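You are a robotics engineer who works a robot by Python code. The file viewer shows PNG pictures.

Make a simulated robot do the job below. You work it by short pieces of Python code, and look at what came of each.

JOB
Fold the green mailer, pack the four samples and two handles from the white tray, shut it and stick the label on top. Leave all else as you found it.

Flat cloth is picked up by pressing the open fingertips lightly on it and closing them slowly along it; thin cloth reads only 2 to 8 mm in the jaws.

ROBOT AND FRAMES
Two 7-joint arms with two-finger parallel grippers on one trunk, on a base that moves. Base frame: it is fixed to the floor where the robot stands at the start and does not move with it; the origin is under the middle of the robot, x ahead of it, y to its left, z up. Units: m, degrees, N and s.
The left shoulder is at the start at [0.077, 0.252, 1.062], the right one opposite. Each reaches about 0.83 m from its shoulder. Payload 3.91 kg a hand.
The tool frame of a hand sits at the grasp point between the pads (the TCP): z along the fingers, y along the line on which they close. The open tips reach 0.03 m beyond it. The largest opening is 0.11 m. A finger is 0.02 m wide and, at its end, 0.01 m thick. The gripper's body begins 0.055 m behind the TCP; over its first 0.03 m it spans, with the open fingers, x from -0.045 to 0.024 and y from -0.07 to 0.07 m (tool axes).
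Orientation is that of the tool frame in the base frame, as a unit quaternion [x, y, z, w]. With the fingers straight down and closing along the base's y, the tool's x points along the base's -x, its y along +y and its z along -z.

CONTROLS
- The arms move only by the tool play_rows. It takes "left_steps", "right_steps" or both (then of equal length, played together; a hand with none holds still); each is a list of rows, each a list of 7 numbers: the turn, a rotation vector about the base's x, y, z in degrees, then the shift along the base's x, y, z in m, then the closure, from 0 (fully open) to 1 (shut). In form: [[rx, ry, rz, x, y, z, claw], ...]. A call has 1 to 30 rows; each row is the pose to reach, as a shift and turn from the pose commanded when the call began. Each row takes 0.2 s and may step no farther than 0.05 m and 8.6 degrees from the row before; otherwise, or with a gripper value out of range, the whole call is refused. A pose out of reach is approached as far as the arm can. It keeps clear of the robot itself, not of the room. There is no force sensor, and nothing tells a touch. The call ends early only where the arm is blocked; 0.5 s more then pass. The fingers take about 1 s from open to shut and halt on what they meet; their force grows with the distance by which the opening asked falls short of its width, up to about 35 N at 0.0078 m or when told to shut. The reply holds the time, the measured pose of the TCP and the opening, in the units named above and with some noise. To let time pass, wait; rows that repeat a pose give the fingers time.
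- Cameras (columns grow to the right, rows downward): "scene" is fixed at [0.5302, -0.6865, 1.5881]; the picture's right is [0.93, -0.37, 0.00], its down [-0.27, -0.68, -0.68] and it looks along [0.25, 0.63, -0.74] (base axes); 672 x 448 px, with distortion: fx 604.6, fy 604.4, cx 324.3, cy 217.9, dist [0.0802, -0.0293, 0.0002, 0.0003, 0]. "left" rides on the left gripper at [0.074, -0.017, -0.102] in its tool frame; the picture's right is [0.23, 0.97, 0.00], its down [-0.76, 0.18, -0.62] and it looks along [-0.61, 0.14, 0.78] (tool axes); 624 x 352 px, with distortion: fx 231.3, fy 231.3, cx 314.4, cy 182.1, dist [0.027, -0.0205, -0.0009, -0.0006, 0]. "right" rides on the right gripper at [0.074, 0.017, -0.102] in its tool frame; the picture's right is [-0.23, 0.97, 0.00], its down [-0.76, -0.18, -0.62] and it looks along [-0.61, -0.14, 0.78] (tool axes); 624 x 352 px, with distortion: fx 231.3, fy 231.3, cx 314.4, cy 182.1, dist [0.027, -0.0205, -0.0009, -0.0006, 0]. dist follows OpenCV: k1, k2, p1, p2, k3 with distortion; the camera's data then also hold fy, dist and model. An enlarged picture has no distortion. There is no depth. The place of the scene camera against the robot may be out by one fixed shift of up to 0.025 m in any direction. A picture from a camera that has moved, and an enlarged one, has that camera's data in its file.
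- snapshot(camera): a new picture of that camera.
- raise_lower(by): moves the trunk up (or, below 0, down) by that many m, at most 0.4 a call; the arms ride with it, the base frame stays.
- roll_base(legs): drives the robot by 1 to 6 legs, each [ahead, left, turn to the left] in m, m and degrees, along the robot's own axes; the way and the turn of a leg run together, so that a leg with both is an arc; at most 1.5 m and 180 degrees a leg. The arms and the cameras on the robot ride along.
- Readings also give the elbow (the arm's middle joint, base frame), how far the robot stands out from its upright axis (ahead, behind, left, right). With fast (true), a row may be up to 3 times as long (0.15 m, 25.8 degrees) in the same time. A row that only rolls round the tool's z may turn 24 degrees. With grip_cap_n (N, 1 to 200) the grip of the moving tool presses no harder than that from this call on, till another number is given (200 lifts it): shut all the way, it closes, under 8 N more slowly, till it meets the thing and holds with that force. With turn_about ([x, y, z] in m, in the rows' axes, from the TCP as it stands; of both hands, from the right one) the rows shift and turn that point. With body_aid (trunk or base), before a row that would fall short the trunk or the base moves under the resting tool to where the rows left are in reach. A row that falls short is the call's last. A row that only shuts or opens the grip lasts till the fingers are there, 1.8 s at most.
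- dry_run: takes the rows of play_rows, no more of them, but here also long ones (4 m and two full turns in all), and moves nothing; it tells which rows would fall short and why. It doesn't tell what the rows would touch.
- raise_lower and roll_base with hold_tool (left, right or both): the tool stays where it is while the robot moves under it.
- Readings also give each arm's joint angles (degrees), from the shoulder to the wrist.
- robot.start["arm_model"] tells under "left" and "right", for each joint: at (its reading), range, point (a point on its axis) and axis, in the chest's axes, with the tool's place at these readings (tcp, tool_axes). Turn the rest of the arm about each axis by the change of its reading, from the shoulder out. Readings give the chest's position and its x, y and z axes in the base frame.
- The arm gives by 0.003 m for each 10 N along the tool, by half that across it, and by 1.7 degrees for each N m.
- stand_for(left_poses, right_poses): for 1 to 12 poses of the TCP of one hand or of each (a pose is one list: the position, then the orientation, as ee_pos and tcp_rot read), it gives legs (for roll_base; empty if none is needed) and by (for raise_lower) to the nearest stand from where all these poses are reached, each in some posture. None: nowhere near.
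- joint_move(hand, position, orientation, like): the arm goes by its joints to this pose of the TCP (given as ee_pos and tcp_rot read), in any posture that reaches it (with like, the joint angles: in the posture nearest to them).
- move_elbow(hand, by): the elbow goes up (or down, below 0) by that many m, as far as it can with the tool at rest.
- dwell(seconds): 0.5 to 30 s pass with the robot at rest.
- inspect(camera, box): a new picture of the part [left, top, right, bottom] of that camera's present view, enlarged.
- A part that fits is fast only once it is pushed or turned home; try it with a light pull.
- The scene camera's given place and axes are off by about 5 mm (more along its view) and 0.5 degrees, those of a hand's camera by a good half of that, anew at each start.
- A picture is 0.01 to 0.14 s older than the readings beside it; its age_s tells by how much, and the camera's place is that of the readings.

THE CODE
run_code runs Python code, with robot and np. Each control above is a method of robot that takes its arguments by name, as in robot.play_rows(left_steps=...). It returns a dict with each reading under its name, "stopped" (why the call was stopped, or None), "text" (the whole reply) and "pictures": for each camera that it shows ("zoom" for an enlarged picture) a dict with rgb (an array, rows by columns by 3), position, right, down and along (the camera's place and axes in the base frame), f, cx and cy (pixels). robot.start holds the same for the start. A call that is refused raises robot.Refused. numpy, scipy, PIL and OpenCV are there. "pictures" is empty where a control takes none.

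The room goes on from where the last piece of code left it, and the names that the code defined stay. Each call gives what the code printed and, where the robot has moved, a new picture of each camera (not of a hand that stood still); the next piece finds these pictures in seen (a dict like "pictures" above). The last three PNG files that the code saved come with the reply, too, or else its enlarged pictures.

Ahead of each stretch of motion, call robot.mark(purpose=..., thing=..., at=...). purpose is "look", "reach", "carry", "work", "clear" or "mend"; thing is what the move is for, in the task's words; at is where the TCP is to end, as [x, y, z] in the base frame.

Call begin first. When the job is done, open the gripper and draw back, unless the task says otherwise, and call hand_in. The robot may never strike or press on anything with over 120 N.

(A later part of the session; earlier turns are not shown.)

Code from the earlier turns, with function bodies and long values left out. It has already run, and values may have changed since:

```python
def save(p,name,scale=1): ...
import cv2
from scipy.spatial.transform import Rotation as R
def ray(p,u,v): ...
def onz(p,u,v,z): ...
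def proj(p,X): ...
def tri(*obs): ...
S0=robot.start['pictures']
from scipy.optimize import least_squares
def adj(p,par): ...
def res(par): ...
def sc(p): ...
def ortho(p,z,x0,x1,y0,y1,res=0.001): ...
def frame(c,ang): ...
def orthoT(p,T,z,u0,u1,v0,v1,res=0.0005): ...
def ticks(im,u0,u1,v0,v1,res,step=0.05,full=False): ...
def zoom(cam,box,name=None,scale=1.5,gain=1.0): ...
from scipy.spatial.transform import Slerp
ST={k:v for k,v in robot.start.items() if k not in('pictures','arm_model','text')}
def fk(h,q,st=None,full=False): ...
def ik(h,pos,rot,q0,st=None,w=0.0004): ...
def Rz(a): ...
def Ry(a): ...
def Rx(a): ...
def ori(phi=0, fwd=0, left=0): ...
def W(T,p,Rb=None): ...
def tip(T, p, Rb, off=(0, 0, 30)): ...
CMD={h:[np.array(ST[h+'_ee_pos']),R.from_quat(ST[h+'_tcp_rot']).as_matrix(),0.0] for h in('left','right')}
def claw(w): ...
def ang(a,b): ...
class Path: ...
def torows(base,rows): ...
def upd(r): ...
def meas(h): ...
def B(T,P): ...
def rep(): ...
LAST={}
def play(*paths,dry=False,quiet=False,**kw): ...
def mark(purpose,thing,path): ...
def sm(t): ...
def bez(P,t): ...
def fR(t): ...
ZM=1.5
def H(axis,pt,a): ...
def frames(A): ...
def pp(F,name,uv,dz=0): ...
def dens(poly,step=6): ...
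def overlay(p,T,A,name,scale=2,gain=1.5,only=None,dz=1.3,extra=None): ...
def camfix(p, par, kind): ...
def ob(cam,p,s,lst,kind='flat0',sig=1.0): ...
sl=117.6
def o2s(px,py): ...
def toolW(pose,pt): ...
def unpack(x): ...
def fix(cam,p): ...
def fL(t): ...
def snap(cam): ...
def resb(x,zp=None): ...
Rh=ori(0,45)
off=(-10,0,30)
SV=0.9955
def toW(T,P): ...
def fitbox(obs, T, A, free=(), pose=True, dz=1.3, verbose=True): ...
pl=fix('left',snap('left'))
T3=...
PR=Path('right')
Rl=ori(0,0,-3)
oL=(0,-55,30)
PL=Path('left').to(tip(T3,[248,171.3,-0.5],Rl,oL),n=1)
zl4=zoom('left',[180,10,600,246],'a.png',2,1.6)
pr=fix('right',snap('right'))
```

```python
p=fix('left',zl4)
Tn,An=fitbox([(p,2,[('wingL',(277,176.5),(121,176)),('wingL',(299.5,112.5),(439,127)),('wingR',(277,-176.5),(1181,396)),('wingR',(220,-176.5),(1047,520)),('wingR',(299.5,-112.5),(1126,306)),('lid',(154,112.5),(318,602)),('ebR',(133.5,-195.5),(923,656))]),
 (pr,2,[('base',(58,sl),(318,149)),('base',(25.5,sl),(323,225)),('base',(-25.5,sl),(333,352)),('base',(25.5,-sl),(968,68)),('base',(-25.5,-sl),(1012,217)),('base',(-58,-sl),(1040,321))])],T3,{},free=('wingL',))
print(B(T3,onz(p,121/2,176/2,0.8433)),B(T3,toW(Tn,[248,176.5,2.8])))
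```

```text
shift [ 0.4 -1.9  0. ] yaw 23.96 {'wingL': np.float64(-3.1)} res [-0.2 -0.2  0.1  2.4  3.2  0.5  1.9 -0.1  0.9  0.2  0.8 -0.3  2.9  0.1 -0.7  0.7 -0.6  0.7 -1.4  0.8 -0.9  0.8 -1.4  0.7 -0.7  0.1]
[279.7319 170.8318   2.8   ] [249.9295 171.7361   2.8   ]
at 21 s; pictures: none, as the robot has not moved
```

```python
T4,_=fitbox([(p,2,[('wingL',(277,176.5),(121,176)),('wingL',(299.5,112.5),(439,127)),('wingR',(277,-176.5),(1181,396)),('wingR',(220,-176.5),(1047,520)),('lid',(154,112.5),(318,602))]),
 (pr,2,[('base',(58,sl),(318,149)),('base',(25.5,sl),(323,225)),('base',(-25.5,sl),(333,352)),('base',(25.5,-sl),(968,68)),('base',(-25.5,-sl),(1012,217)),('base',(-58,-sl),(1040,321))])],T3,{})
TB=T4
E=[B(T4,onz(pr,u/2,v/2,0.8405)) for u,v in[(10,578),(80,585),(155,590)]]+[B(T4,onz(fix('right',S0['right']),*q,0.8405)) for q in [(552,0),(400,85),(240,163)]]+[B(T4,onz(fix('scene',S0['scene']),*q,0.8405)) for q in [(42,218),(100,300),(160,395)]]
print(np.round(E,1))
ze=zoom('scene',[60,240,210,400],'a.png',2,1.6)
VF=-28
def Rf(beta): return ori(90,90-beta)      # right hand, fingers along a wall standing at beta
def wallpose(T,beta,r=20,n=0,v=None):
    b=np.radians(beta); e=np.array([-np.cos(b),0,np.sin(b)]); nn=np.array([np.sin(b),0,np.cos(b)])
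    return tip(T,np.array([-79,VF if v is None else v,ZM])+r*e+n*nn,Rf(beta))
print(Rf(40))
for n,(pq,rq) in [('scoop',tip(T4,[-175,VF,13],Rf(40),(0,-20,30))),('90',wallpose(T4,90)),('125',wallpose(T4,125))]:
    q,e,er=ik('right',pq,rq,ST['right_joint angles']); print(n,pq,q.round(),round(e,4),round(er,1),fk('right',q,full=True)[2][[3,5]])
```

```text
shift [ 0.7 -1.9  0. ] yaw 23.93 {} res [-0.8  1.2  1.1  1.8  3.6  0.4  2.3 -0.2  1.1 -0.6 -0.6  0.3 -0.6  0.3 -1.4  0.4 -0.8  0.6 -1.4  0.4 -0.8 -0.2]
[[ -94.6  286.8    0. ]
 [ -99.6  241.9    0. ]
 [-104.2  202.3    0. ]
 [-119.1  159.1    0. ]
 [-136.5  -21.4    0. ]
 [-182.7 -293.8    0. ]
 [-112.6  129.6    0. ]
 [-138.1  -83.4   -0. ]
 [-166.7 -272.3    0. ]]
[[ 0.      0.6428  0.766 ]
 [ 1.     -0.      0.    ]
 [ 0.      0.766  -0.6428]]
scoop [ 0.348  -0.034   0.8881] [  88.   17.  -79.  144. -164.  112.  -17.] 0.0333 2.5 [[ 0.3482 -0.3205  0.8823]
 [ 0.2369 -0.0611  1.0071]]
90 [0.445 0.009 0.892] [129.  13. -95. 101. -84.  86. -26.] 0.0 0.0 [[ 0.4043 -0.2962  1.1022]
 [ 0.445   0.0091  1.082 ]]
125 [0.4712 0.0207 0.883 ] [ 129.   -6. -108.   58.  -53.  106.  -51.] 0.0 0.0 [[ 0.4019 -0.1874  1.0938]
 [ 0.5708  0.0649  1.0386]]
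at 21 s; pictures: a.png
```

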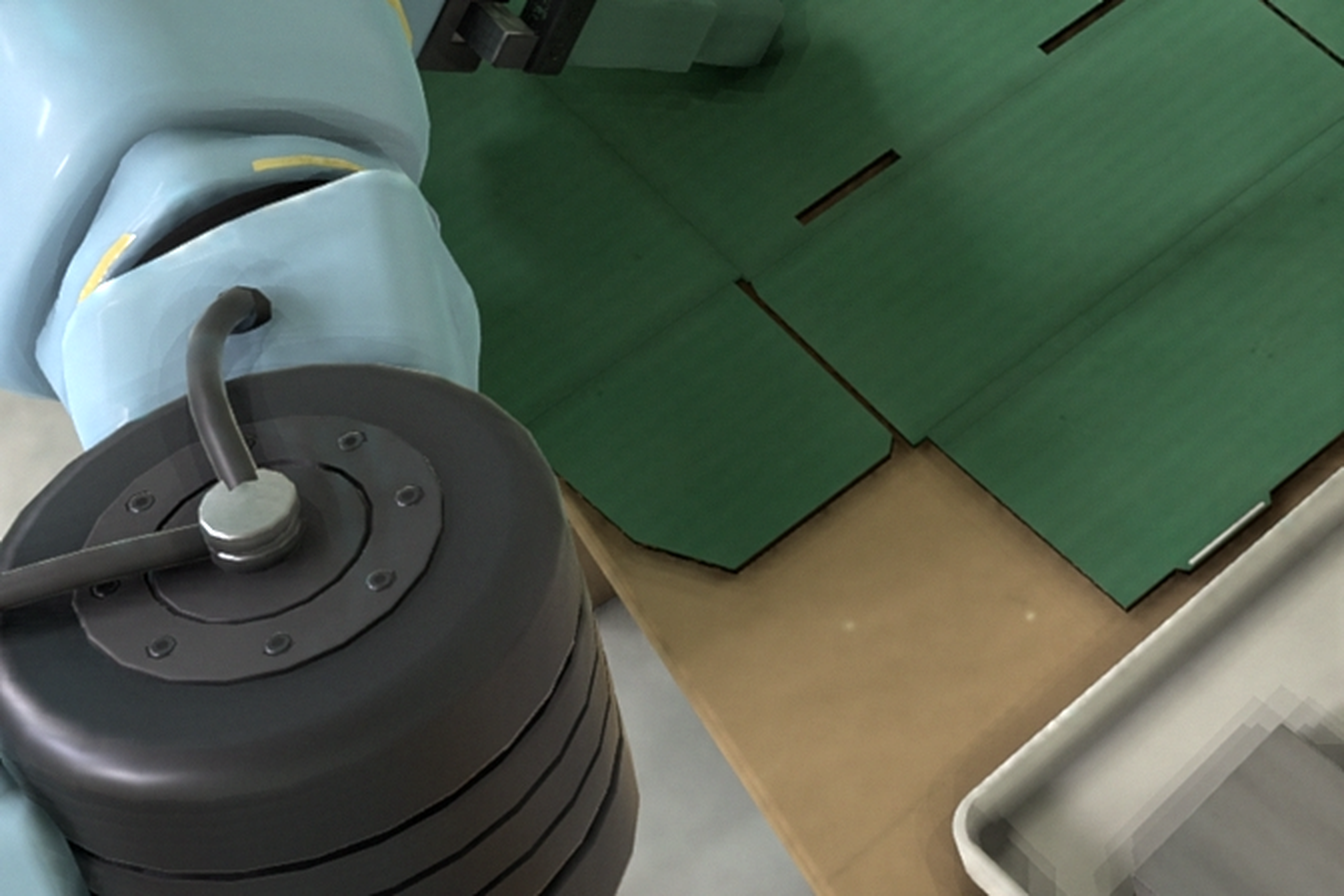

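```python
def scoop(T,th,d,beta=60,w=50,n=0):
    t=np.radians(th); b=np.radians(beta)
    edge=np.array([-79,VF,ZM])+73.5*np.array([-np.cos(t),0,np.sin(t)])-1.4*np.array([np.sin(t),0,np.cos(t)])
    return (*tip(T,edge+d*np.array([np.cos(b),0,-np.sin(b)])+n*np.array([np.sin(b),0,np.cos(b)]),Rf(beta),(0,-w/2,30)),w)
pR0=CMD['right'][0].copy(); R0=CMD['right'][1].copy()
pre=scoop(T4,0,-12,n=-8)
PR=Path('right').to((pR0+T4[:3,:3]@[-0.004,0,0.025],None),n=1)
pa=PR.cur[0]; sl_=Slerp([0,1],R.from_matrix([R0,pre[1]]))
PR.curve(lambda t:(bez([pa,pa+[0,0,0.035],pre[0]+[0,0,0.05],pre[0]],t),sl_(t).as_matrix(),110-60*t),v=30,a=8.2)
PR.to(scoop(T4,0,13,n=-4)[:2],n=3)
pL0=CMD['left'][0].copy(); hl=tip(T4,[45,52,14],ori(0),(0,0,30)); slL=Slerp([0,1],R.from_matrix([CMD['left'][1],hl[1]]))
PL=Path('left').wait(3).curve(lambda t:(bez([pL0,(pL0+hl[0])/2+[0,0,0.03],hl[0]],sm(t)),slL(t).as_matrix()),v=28).to(tip(T4,[45,52,-3],ori(0),(0,0,30)),n=4)
print(len(PR.rows),len(PL.rows))
play(PL,PR,dry=True)
PRx=Path('right'); PRx.rows=list(PR.rows); PRx.cur=list(PR.cur)
PRx.curve(lambda t:scoop(T4,45*t,13+32*t**3),v=7).to(wallpose(T4,70),n=3)
PLx=Path('left'); PLx.rows=list(PL.rows); PLx.cur=list(PL.cur)
r=play(PLx,PRx,dry=True)
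```

```text
16 15
16 rows: every row is in reach
28 rows: every row is in reach
at 21 s; pictures: scene
```

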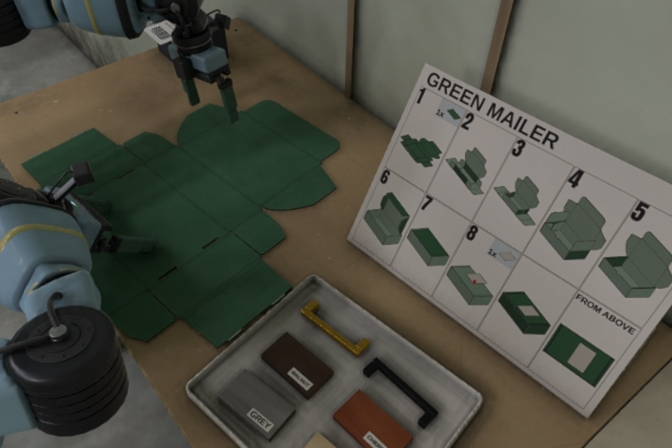

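```python
def boxpts(x,y,z,st=5):
    g=[np.linspace(a,b,max(2,int(abs(b-a)/st)+1)) for a,b in(x,y,z)]
    P=np.stack(np.meshgrid(*g,indexing='ij'),-1).reshape(-1,3)
    m=np.zeros(len(P),bool)
    for i in range(3): m|=(P[:,i]==g[i][0])|(P[:,i]==g[i][-1])
    return P[m]
def gparts(h,w):
    f=[];
    for s in(1,-1):
        f+=[boxpts((-10,10),(s*w/2,s*(w/2+10)),(8,30),3),boxpts((-10,10),(s*w/2,s*(w/2+15)),(-44,8),4),boxpts((-13,13),(s*w/2,s*(w/2+16)),(-56,-44))]
    cy=17 if h=='right' else -17
    body=[boxpts((-24,24),(-56,56),(-110,-55)),boxpts((-48,-22),(-22,22),(-125,-65))]
    cam=boxpts((58,98),(cy-20,cy+20),(-135,-92))
    a=np.radians(np.arange(0,360,12)); wr=np.concatenate([np.c_[r*np.cos(a),r*np.sin(a),np.full(len(a),z)] for z,r in[(-112,42),(-125,45),(-140,50),(-160,58),(-190,64),(-220,58),(-245,35)]])
    return {'fing':np.concatenate(f),'body':np.concatenate(body),'cam':cam,'wrist':wr}
def gpts(h,row,T):
    p,r,c=row; Rb=T[:3,:3].T@r; pb=B(T,p)
    return {k:v@Rb.T+pb for k,v in gparts(h,110*(1-c)).items()}
from scipy.spatial import cKDTree
def handgap(rl,rr,T):
    a=np.concatenate(list(gpts('left',rl,T).values())); b=np.concatenate(list(gpts('right',rr,T).values()))
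    return cKDTree(a).query(b)[0].min()
for i,row in enumerate(PRx.rows):
    g=gpts('right',row,T4); f=g['fing']; on=f[f[:,0]>-131+0.13*f[:,1]-3]
    print(i,'minz over table',on[:,2].min().round(1) if len(on) else None,'gap',round(handgap(PLx.rows[min(i,len(PLx.rows)-1)],row,T4)),end=' | ')
```

```text
0 minz over table 21.5 gap 244 | 1 minz over table 24.6 gap 252 | 2 minz over table 27.2 gap 263 | 3 minz over table 29.2 gap 246 | 4 minz over table 30.6 gap 224 | 5 minz over table 31.2 gap 203 | 6 minz over table 30.9 gap 186 | 7 minz over table 32.5 gap 171 | 8 minz over table 65.0 gap 156 | 9 minz over table 60.4 gap 139 | 10 minz over table 53.4 gap 121 | 11 minz over table 43.7 gap 128 | 12 minz over table 31.5 gap 134 | 13 minz over table 24.9 gap 130 | 14 minz over table 18.4 gap 126 | 15 minz over table 11.8 gap 124 | 16 minz over table 20.3 gap 118 | 17 minz over table 26.6 gap 115 | 18 minz over table 32.7 gap 111 | 19 minz over table 38.1 gap 107 | 20 minz over table 15.2 gap 101 | 21 minz over table 13.2 gap 96 | 22 minz over table 12.7 gap 91 | 23 minz over table 11.0 gap 86 | 24 minz over table 8.5 gap 82 | 25 minz over table 8.3 gap 80 | 26 minz over table 8.2 gap 74 | 27 minz over table 8.3 gap 68 |
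at 21 s; pictures: none, as the robot has not moved
```

```python
mark('reach','green mailer',PR)
play(PL,PR)
print('L',B(T4,toolW(meas('left'),(0,0,30))),'R',B(T4,toolW(meas('right'),(0,-25,30))))
overlay(fix('left',snap('left')),T4,{},'a.png'); overlay(fix('right',snap('right')),T4,{},'b.png')
```

```text
left tcp(box) [45.1 50.8 32.3] dev mm [ 0.1 -1.2  5.3] deg [-0.05 -0.22  0.42] w 109.9 q [125.  32. -94.  98. -88.  87.  91.]
right tcp(box) [-143.   -28.2   26.2] dev mm [-0.2 -0.2  0.9] deg [-0.14  0.05 -0.06] w 50.0 q [ 141.   17. -112.  135. -121.   70.   13.]
L [45.227  50.7702  2.3002] R [-149.6786  -28.2889  -12.275 ]
at 24 s; pictures: scene, right, left, a.png, b.png
```

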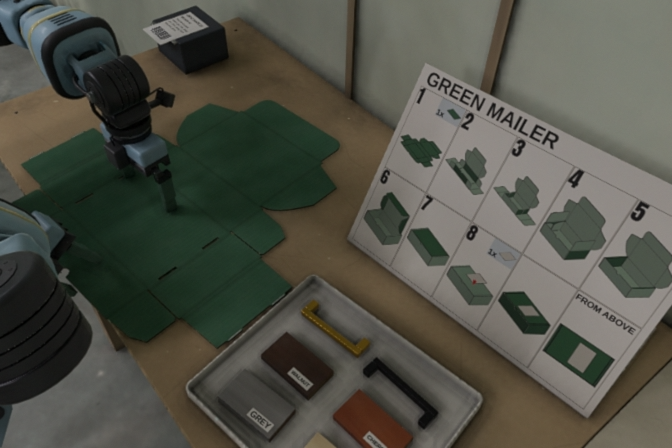

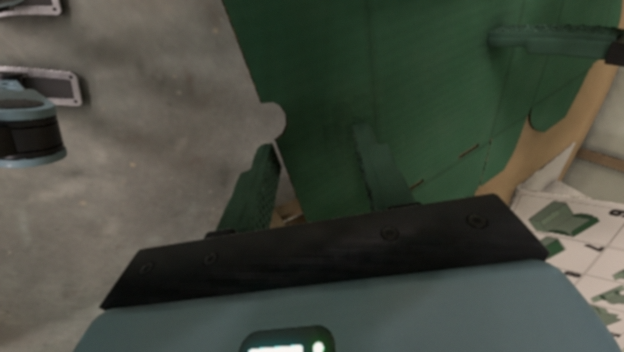

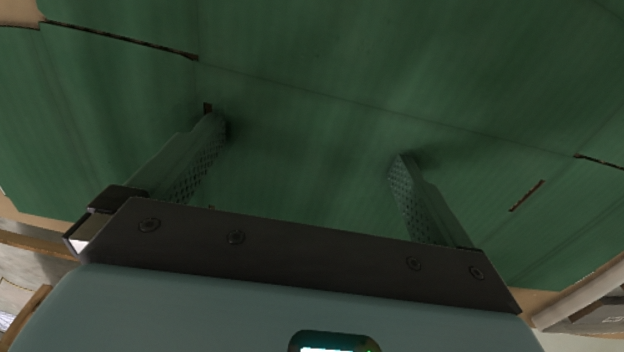

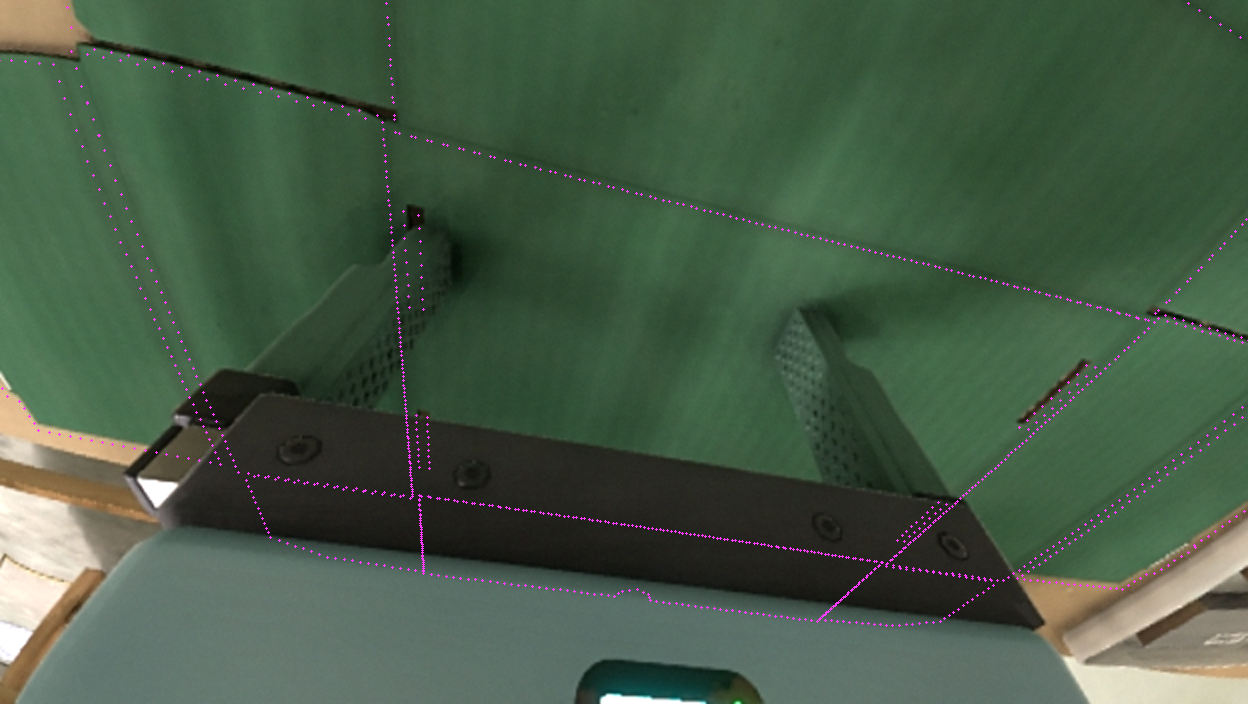

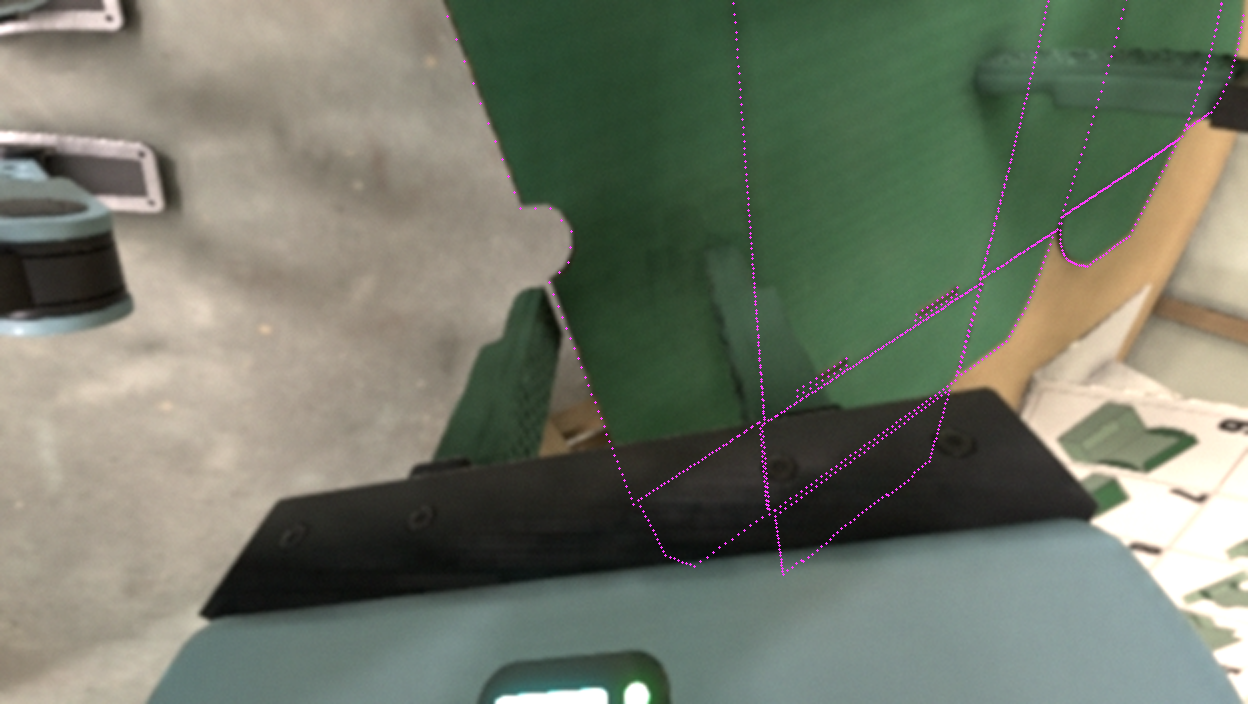

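```python
PR=Path('right').to(scoop(T4,0,14)[:2],n=1).curve(lambda t:scoop(T4,45*t,14+31*t**2.5),v=7).to(wallpose(T4,70),n=3)
mark('work','green mailer',PR)
play(PR)
overlay(fix('scene',snap('scene')),T4,{'front':51},'a.png'); overlay(fix('right',snap('right')),T4,{'front':51},'b.png')
```

```text
left tcp(box) [46.4 49.8 32.8] dev mm [ 1.4 -2.2  5.8] deg [-0.12 -0.56  0.56] w 109.5 q [125.  32. -94.  98. -88.  87.  91.]
right tcp(box) [-99.3 -29.8  47.1] dev mm [-3.2 -1.8 -1.4] deg [-0.03  0.36  0.17] w 51.1 q [ 143.   16. -108.  121.  -99.   66.   -7.]
at 27 s; pictures: scene, right, a.png, b.png
```

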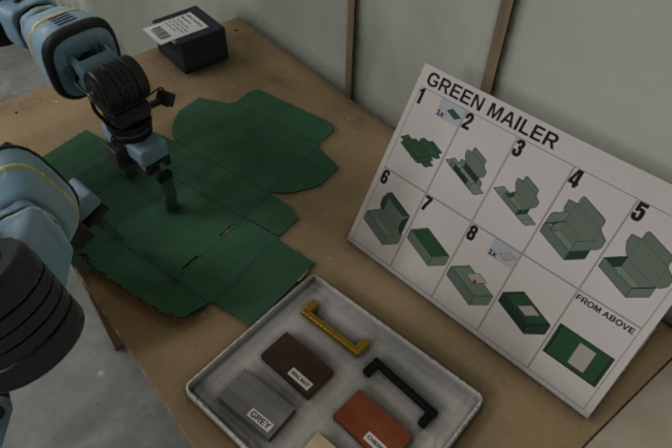

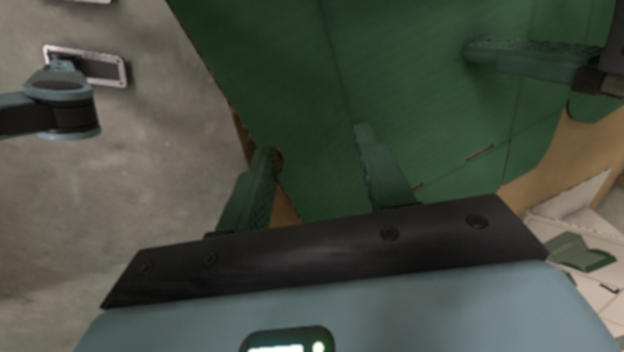

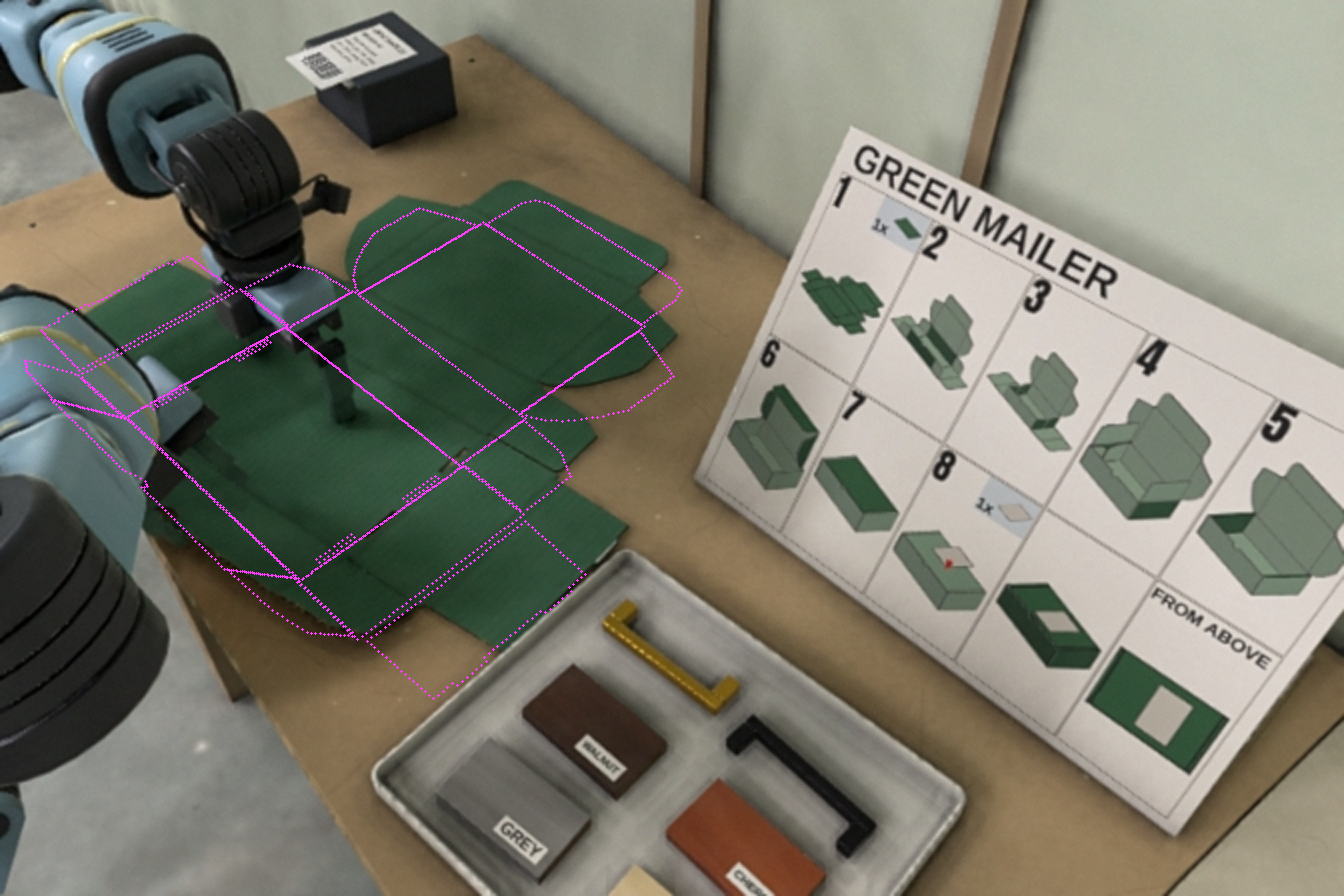

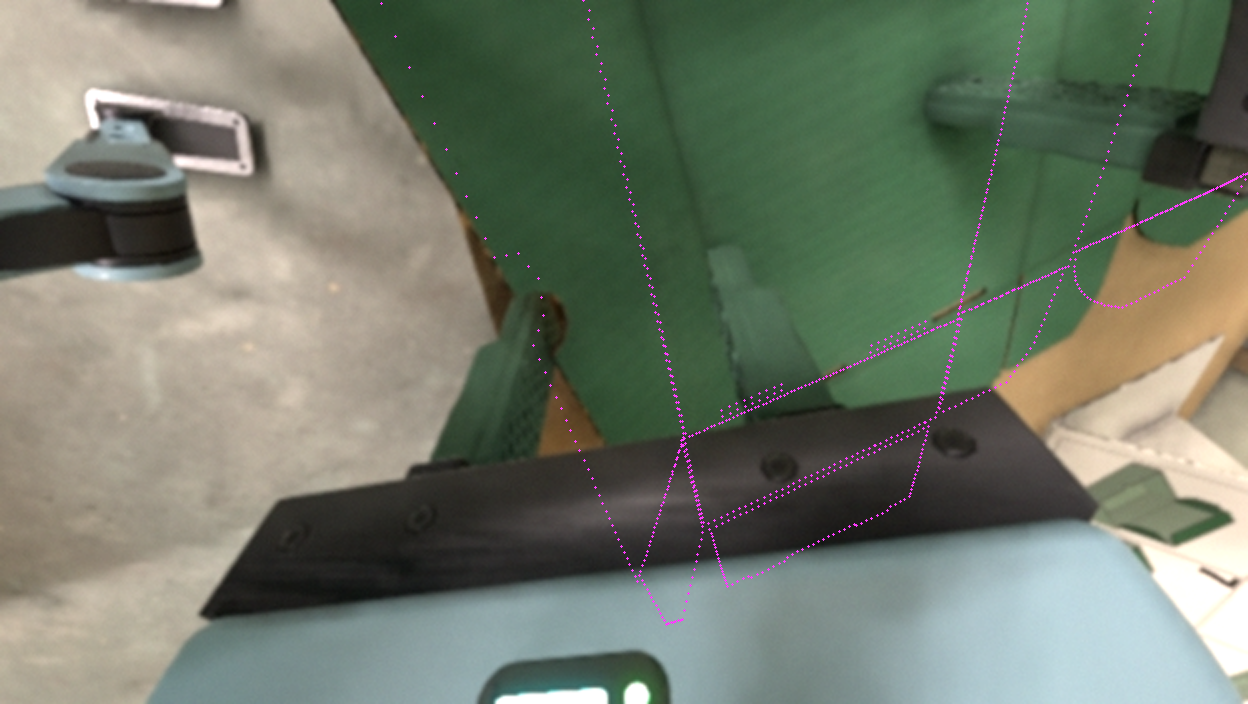

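```python
zs=zoom('scene',[90,150,340,335],'a.png',2,1.8)
zl=zoom('left',[0,0,624,352],'b.png',2,1.6)
zr=zoom('right',[140,0,520,225],'c.png',2,1.8)
a=np.asarray(snap('scene')['rgb']).astype(float); b=np.asarray(S0['scene']['rgb']).astype(float)
for box in [(300,290,380,360),(200,370,300,440),(420,380,490,445)]:
    A_=a[box[1]:box[3],box[0]:box[2]].mean(2); B_=b[box[1]:box[3],box[0]:box[2]].mean(2); print(cv2.phaseCorrelate(A_,B_))
```

```text
((0.003186066509194063, -0.0733178692743266), 0.8994386538821929)
((0.02767388065271348, -0.018525901201620343), 0.9741636324231245)
((0.035814831449734186, 0.05076323073836164), 1.0225012847450454)
at 27 s; pictures: a.png, b.png, c.png
```

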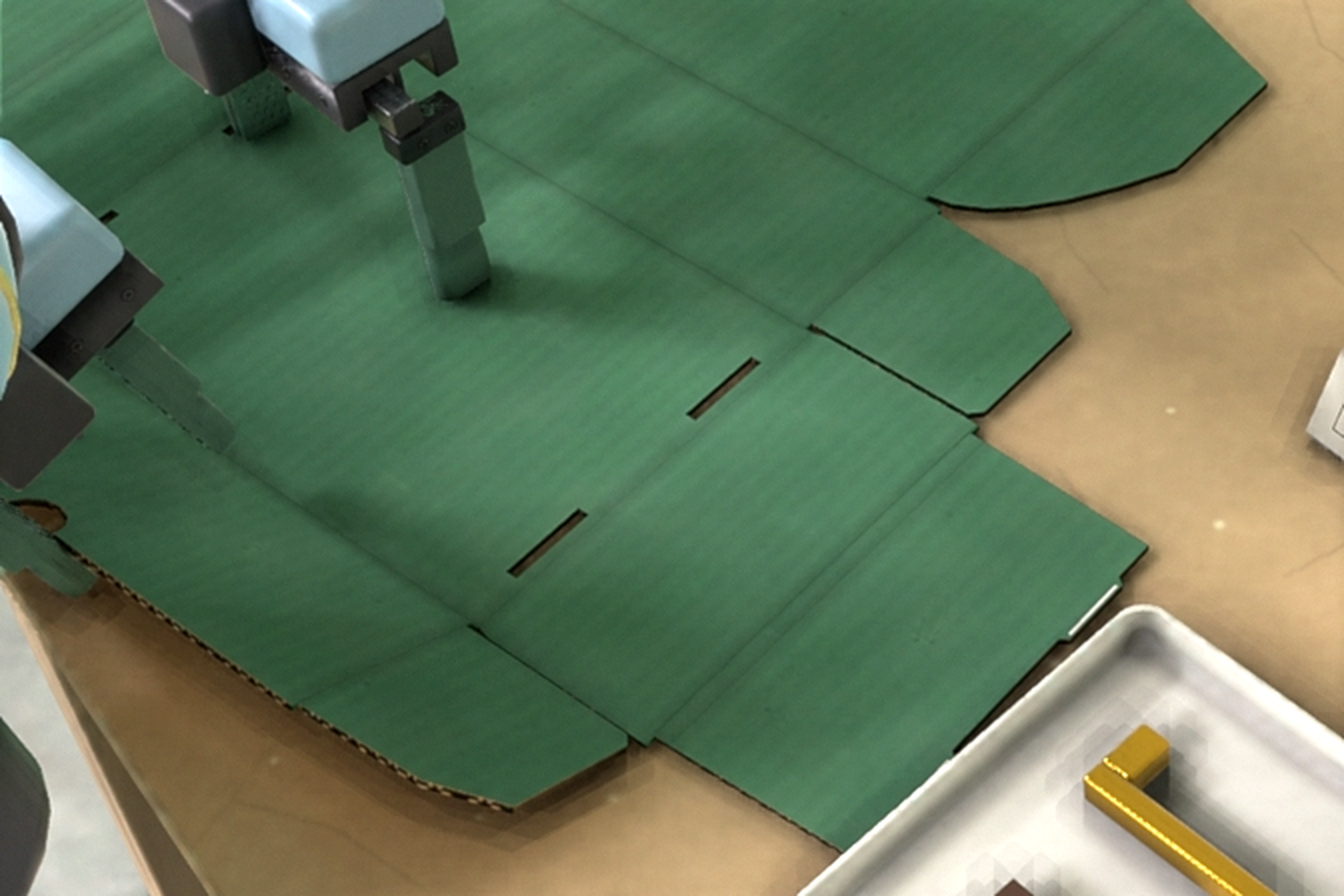

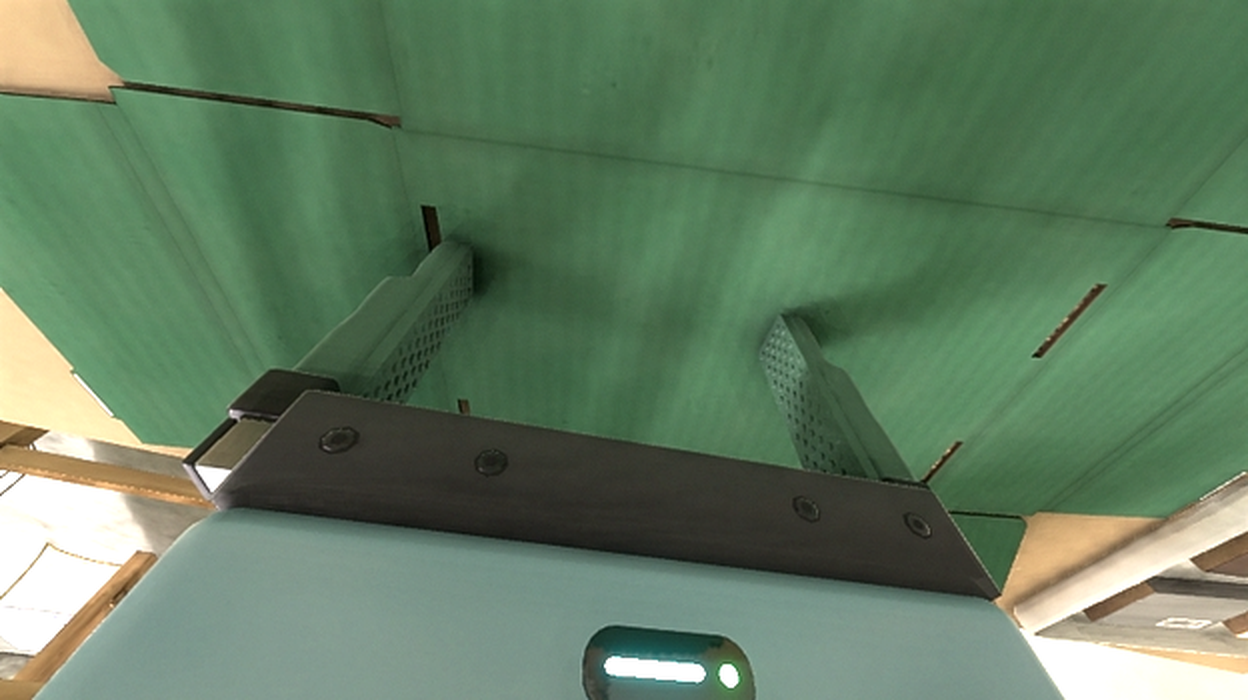

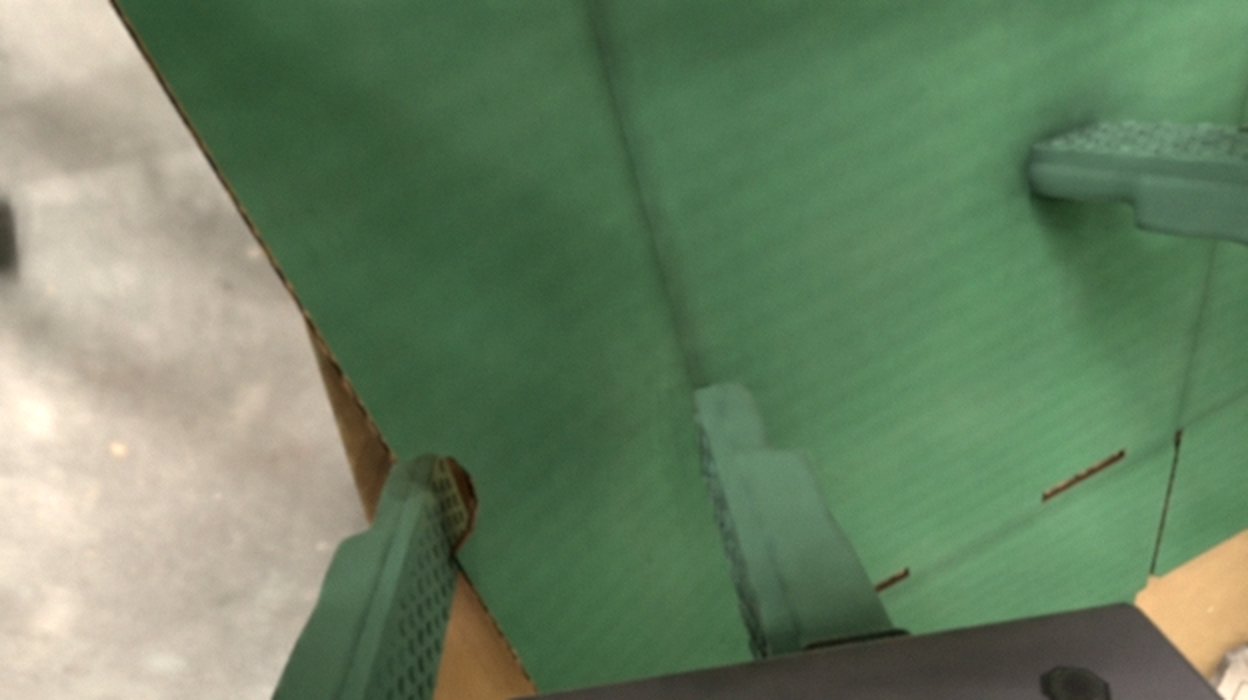

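```python
T5,A5=fitbox([(fix('scene',zs),2,[('base',(58,-sl),(756,360)),('base',(25.5,-sl),(691,416)),('base',(-25.5,-sl),(583,512)),('base',(-58,-sl),(512,574)),('base',(73.5,-275.3),(1148,545)),('base',(277,-176.5),(1266,83)),('base',(133.5,-195.5),(1071,329)),('efR',(-133.5,-195.5),(515,805)),('front',(-152.5,-120.5),(291,703))]),
(fix('left',zl),2,[('base',(58,sl),(428,206)),('base',(58,-sl),(1101,285)),('base',(25.5,-sl),(1037,356)),('base',(80.5,120.5),(400,122)),('base',(80.5,-120.5),(1168,223)),('base',(80.5,197.5),(110,87))]),
(fix('right',zr),2,[('front',(-152.5,11),(396,459)),('front',(-152.5,-11),(457,558)),('base',(58,-sl),(1124,453)),('base',(25.5,-sl),(1043,498))])],T4,{'front':25},free=('front','efR'))
TB=T5; rep()
mr=meas('right')
for x in(-10,10): print('pad tip',B(T5,toolW(mr,(x,-25.5,30))),'dir',T5[:3,:3].T@mr[1][:,2])
print('edge',pp(frames(A5),'front',(-152.5,-20),-1.3))
print('L fingers',B(T5,toolW(meas('left'),(0,-60,30))),B(T5,toolW(meas('left'),(0,60,30))))
```

```text
shift [22.2 -3.   0. ] yaw 31.29 {'front': np.float64(24.2), 'efR': np.float64(0.7)} res [-0.1  0.7 -0.2  1.5  0.2  0.8 -0.1  1.4  0.3  0.5  0.  -0.4 -0.6  0.4 -0.3 -0.  -1.1  1.7 -1.9  1.3  2.4  0.6  1.3  1.6 -0.9  2.1  1.8  0.5 -2.8  1.1  2.9
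  0.9 -0.  -3.1 -0.1 -0.5 -0.8 -0.3]
left tcp(box) [30.8 49.2 32.8] dev mm [ 1.1 -2.4  5.8] deg [-0.19 -0.54  0.56] w 109.5 q [125.  32. -94.  98. -88.  87.  91.]
right tcp(box) [-123.9  -11.    47.1] dev mm [-3.4 -1.4 -1.4] deg [0.02 0.36 0.17] w 51.1 q [ 143.   16. -108.  121.  -99.   66.   -7.]
pad tip [-138.9828  -19.174    10.2798] dir [ 0.3334 -0.0426 -0.9418]
pad tip [-136.4784    0.6686   10.2693] dir [ 0.3334 -0.0426 -0.9418]
edge [[-146.5644  -20.       30.4654]]
L fingers [ 38.1688 108.7215   2.6742] [ 23.9468 -10.4325   2.9288]
at 27 s; pictures: none, as the robot has not moved
```

```python
def arcpose(T,th,d,beta,w,v,rad=73.5,dyaw=0):
    t=np.radians(th); b=np.radians(beta)
    edge=np.array([-79,v,ZM])+rad*np.array([-np.cos(t),0,np.sin(t)])-1.4*np.array([np.sin(t),0,np.cos(t)])
    return (*tip(T,edge,Rz(dyaw)@Rf(beta),(0,-w/2,30-d)),w)
PR=Path('right').curve(lambda t:arcpose(T5,26+36*t,21.5,70,50,-10,74.5,-7.3*(1-sm(t*1.3))),v=7)
mark('mend','green mailer',PR)
print([B(T5,r[0]).round(1) for r in PR.rows[:2]],B(T5,CMD['right'][0]))
play(PR)
pr=fix('right',snap('right')); overlay(fix('scene',snap('scene')),T5,{'front':62},'a.png'); overlay(pr,T5,{'front':62},'b.png')
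```

```text
[array([-123. ,  -12.4,   55.4]), array([-119.4,  -11.8,   61. ])] [-120.5313   -9.628    48.4846]
left tcp(box) [30.9 49.1 32.8] dev mm [ 1.2 -2.6  5.8] deg [-0.04 -0.47  0.56] w 109.5 q [125.  31. -94.  98. -88.  87.  91.]
right tcp(box) [-96.2 -10.3  81.8] dev mm [-1.6 -0.3 -1.4] deg [ 0.01  0.3  -0.15] w 50.5 q [ 144.   16. -104.  115.  -93.   66.  -22.]
at 29 s; pictures: scene, right, a.png, b.png
```

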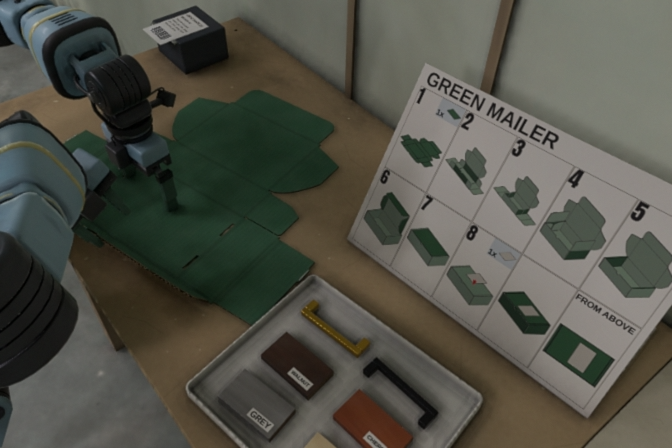

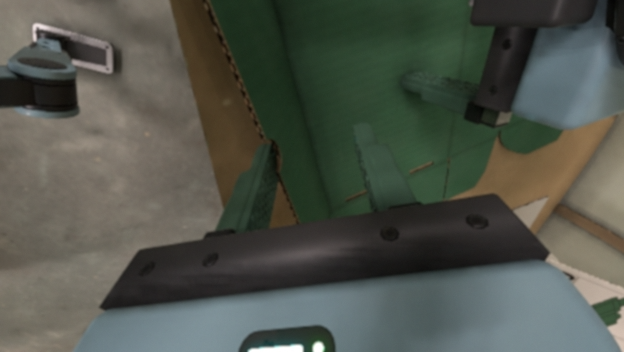

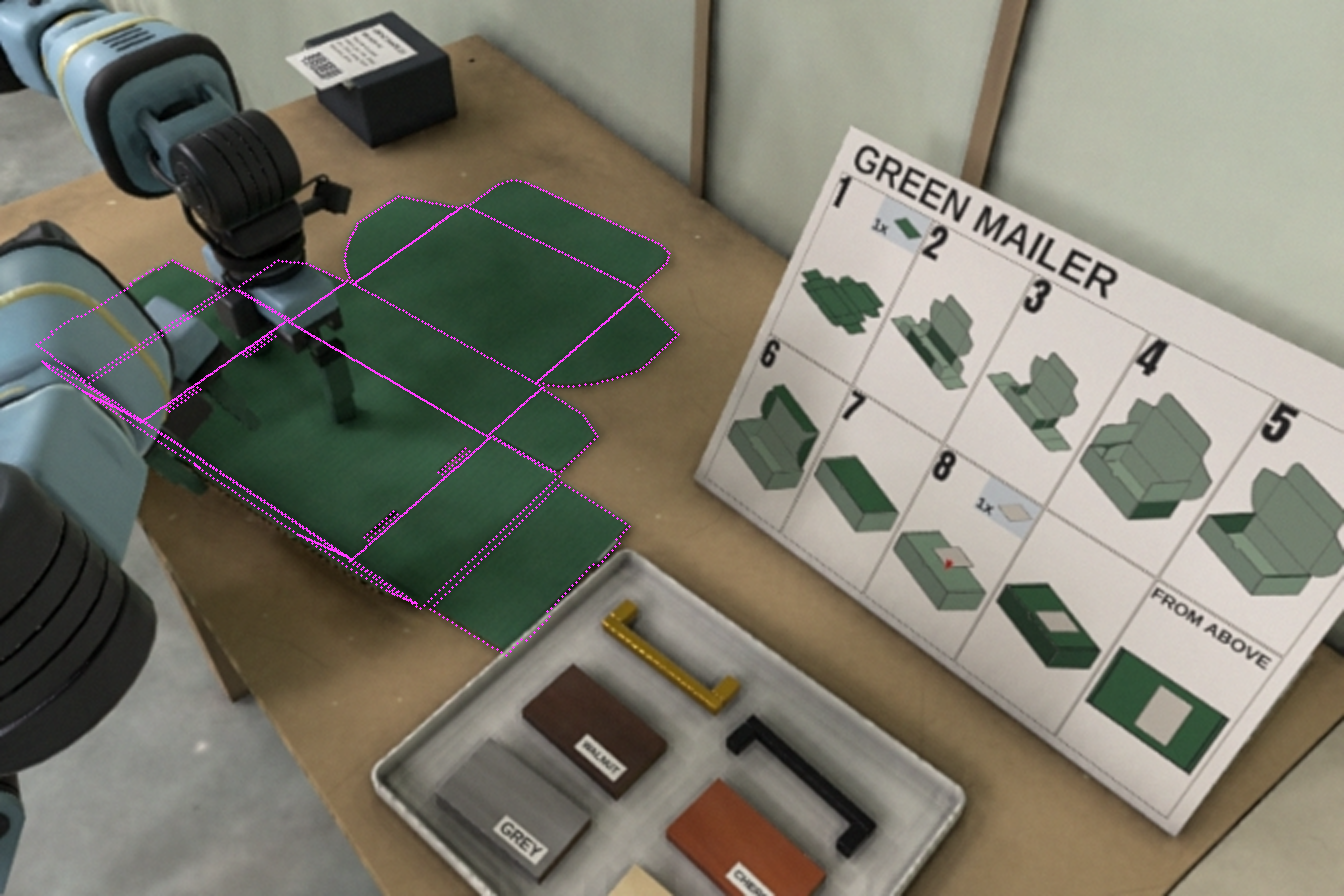

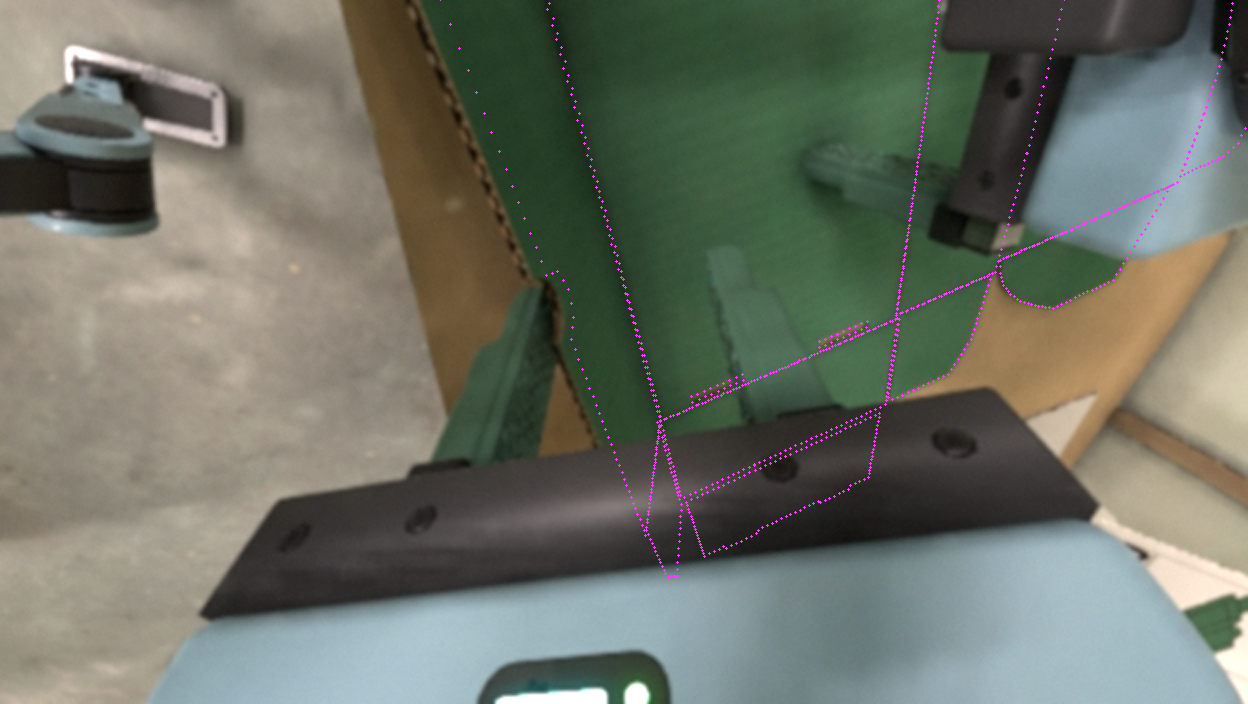

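```python
VF=-50
PR=Path('right').to(wallpose(T5,70,r=20,n=-2),w=26,n=6).to(wallpose(T5,70,r=20),w=8,n=2)
mark('reach','green mailer',PR)
play(PR,quiet=True)
PR=Path('right').to(wallpose(T5,70,r=20),w=0,n=1)
play(PR)
pr=fix('right',snap('right')); overlay(fix('left',snap('left')),T5,{'front':70},'a.png'); overlay(pr,T5,{'front':70},'b.png')
```

```text
left tcp(box) [29.4 49.9 31.7] dev mm [-0.2 -1.7  4.7] deg [ 0.07 -0.15  0.31] w 109.5 q [125.  31. -94.  98. -88.  87.  90.]
right tcp(box) [-96.4 -49.1  48.4] dev mm [-0.3  0.9 -0.1] deg [-0.28 -0.74  0.27] w 9.0 q [ 141.   22. -109.  116.  -98.   62.  -24.]
at 36 s; pictures: scene, right, a.png, b.png
```

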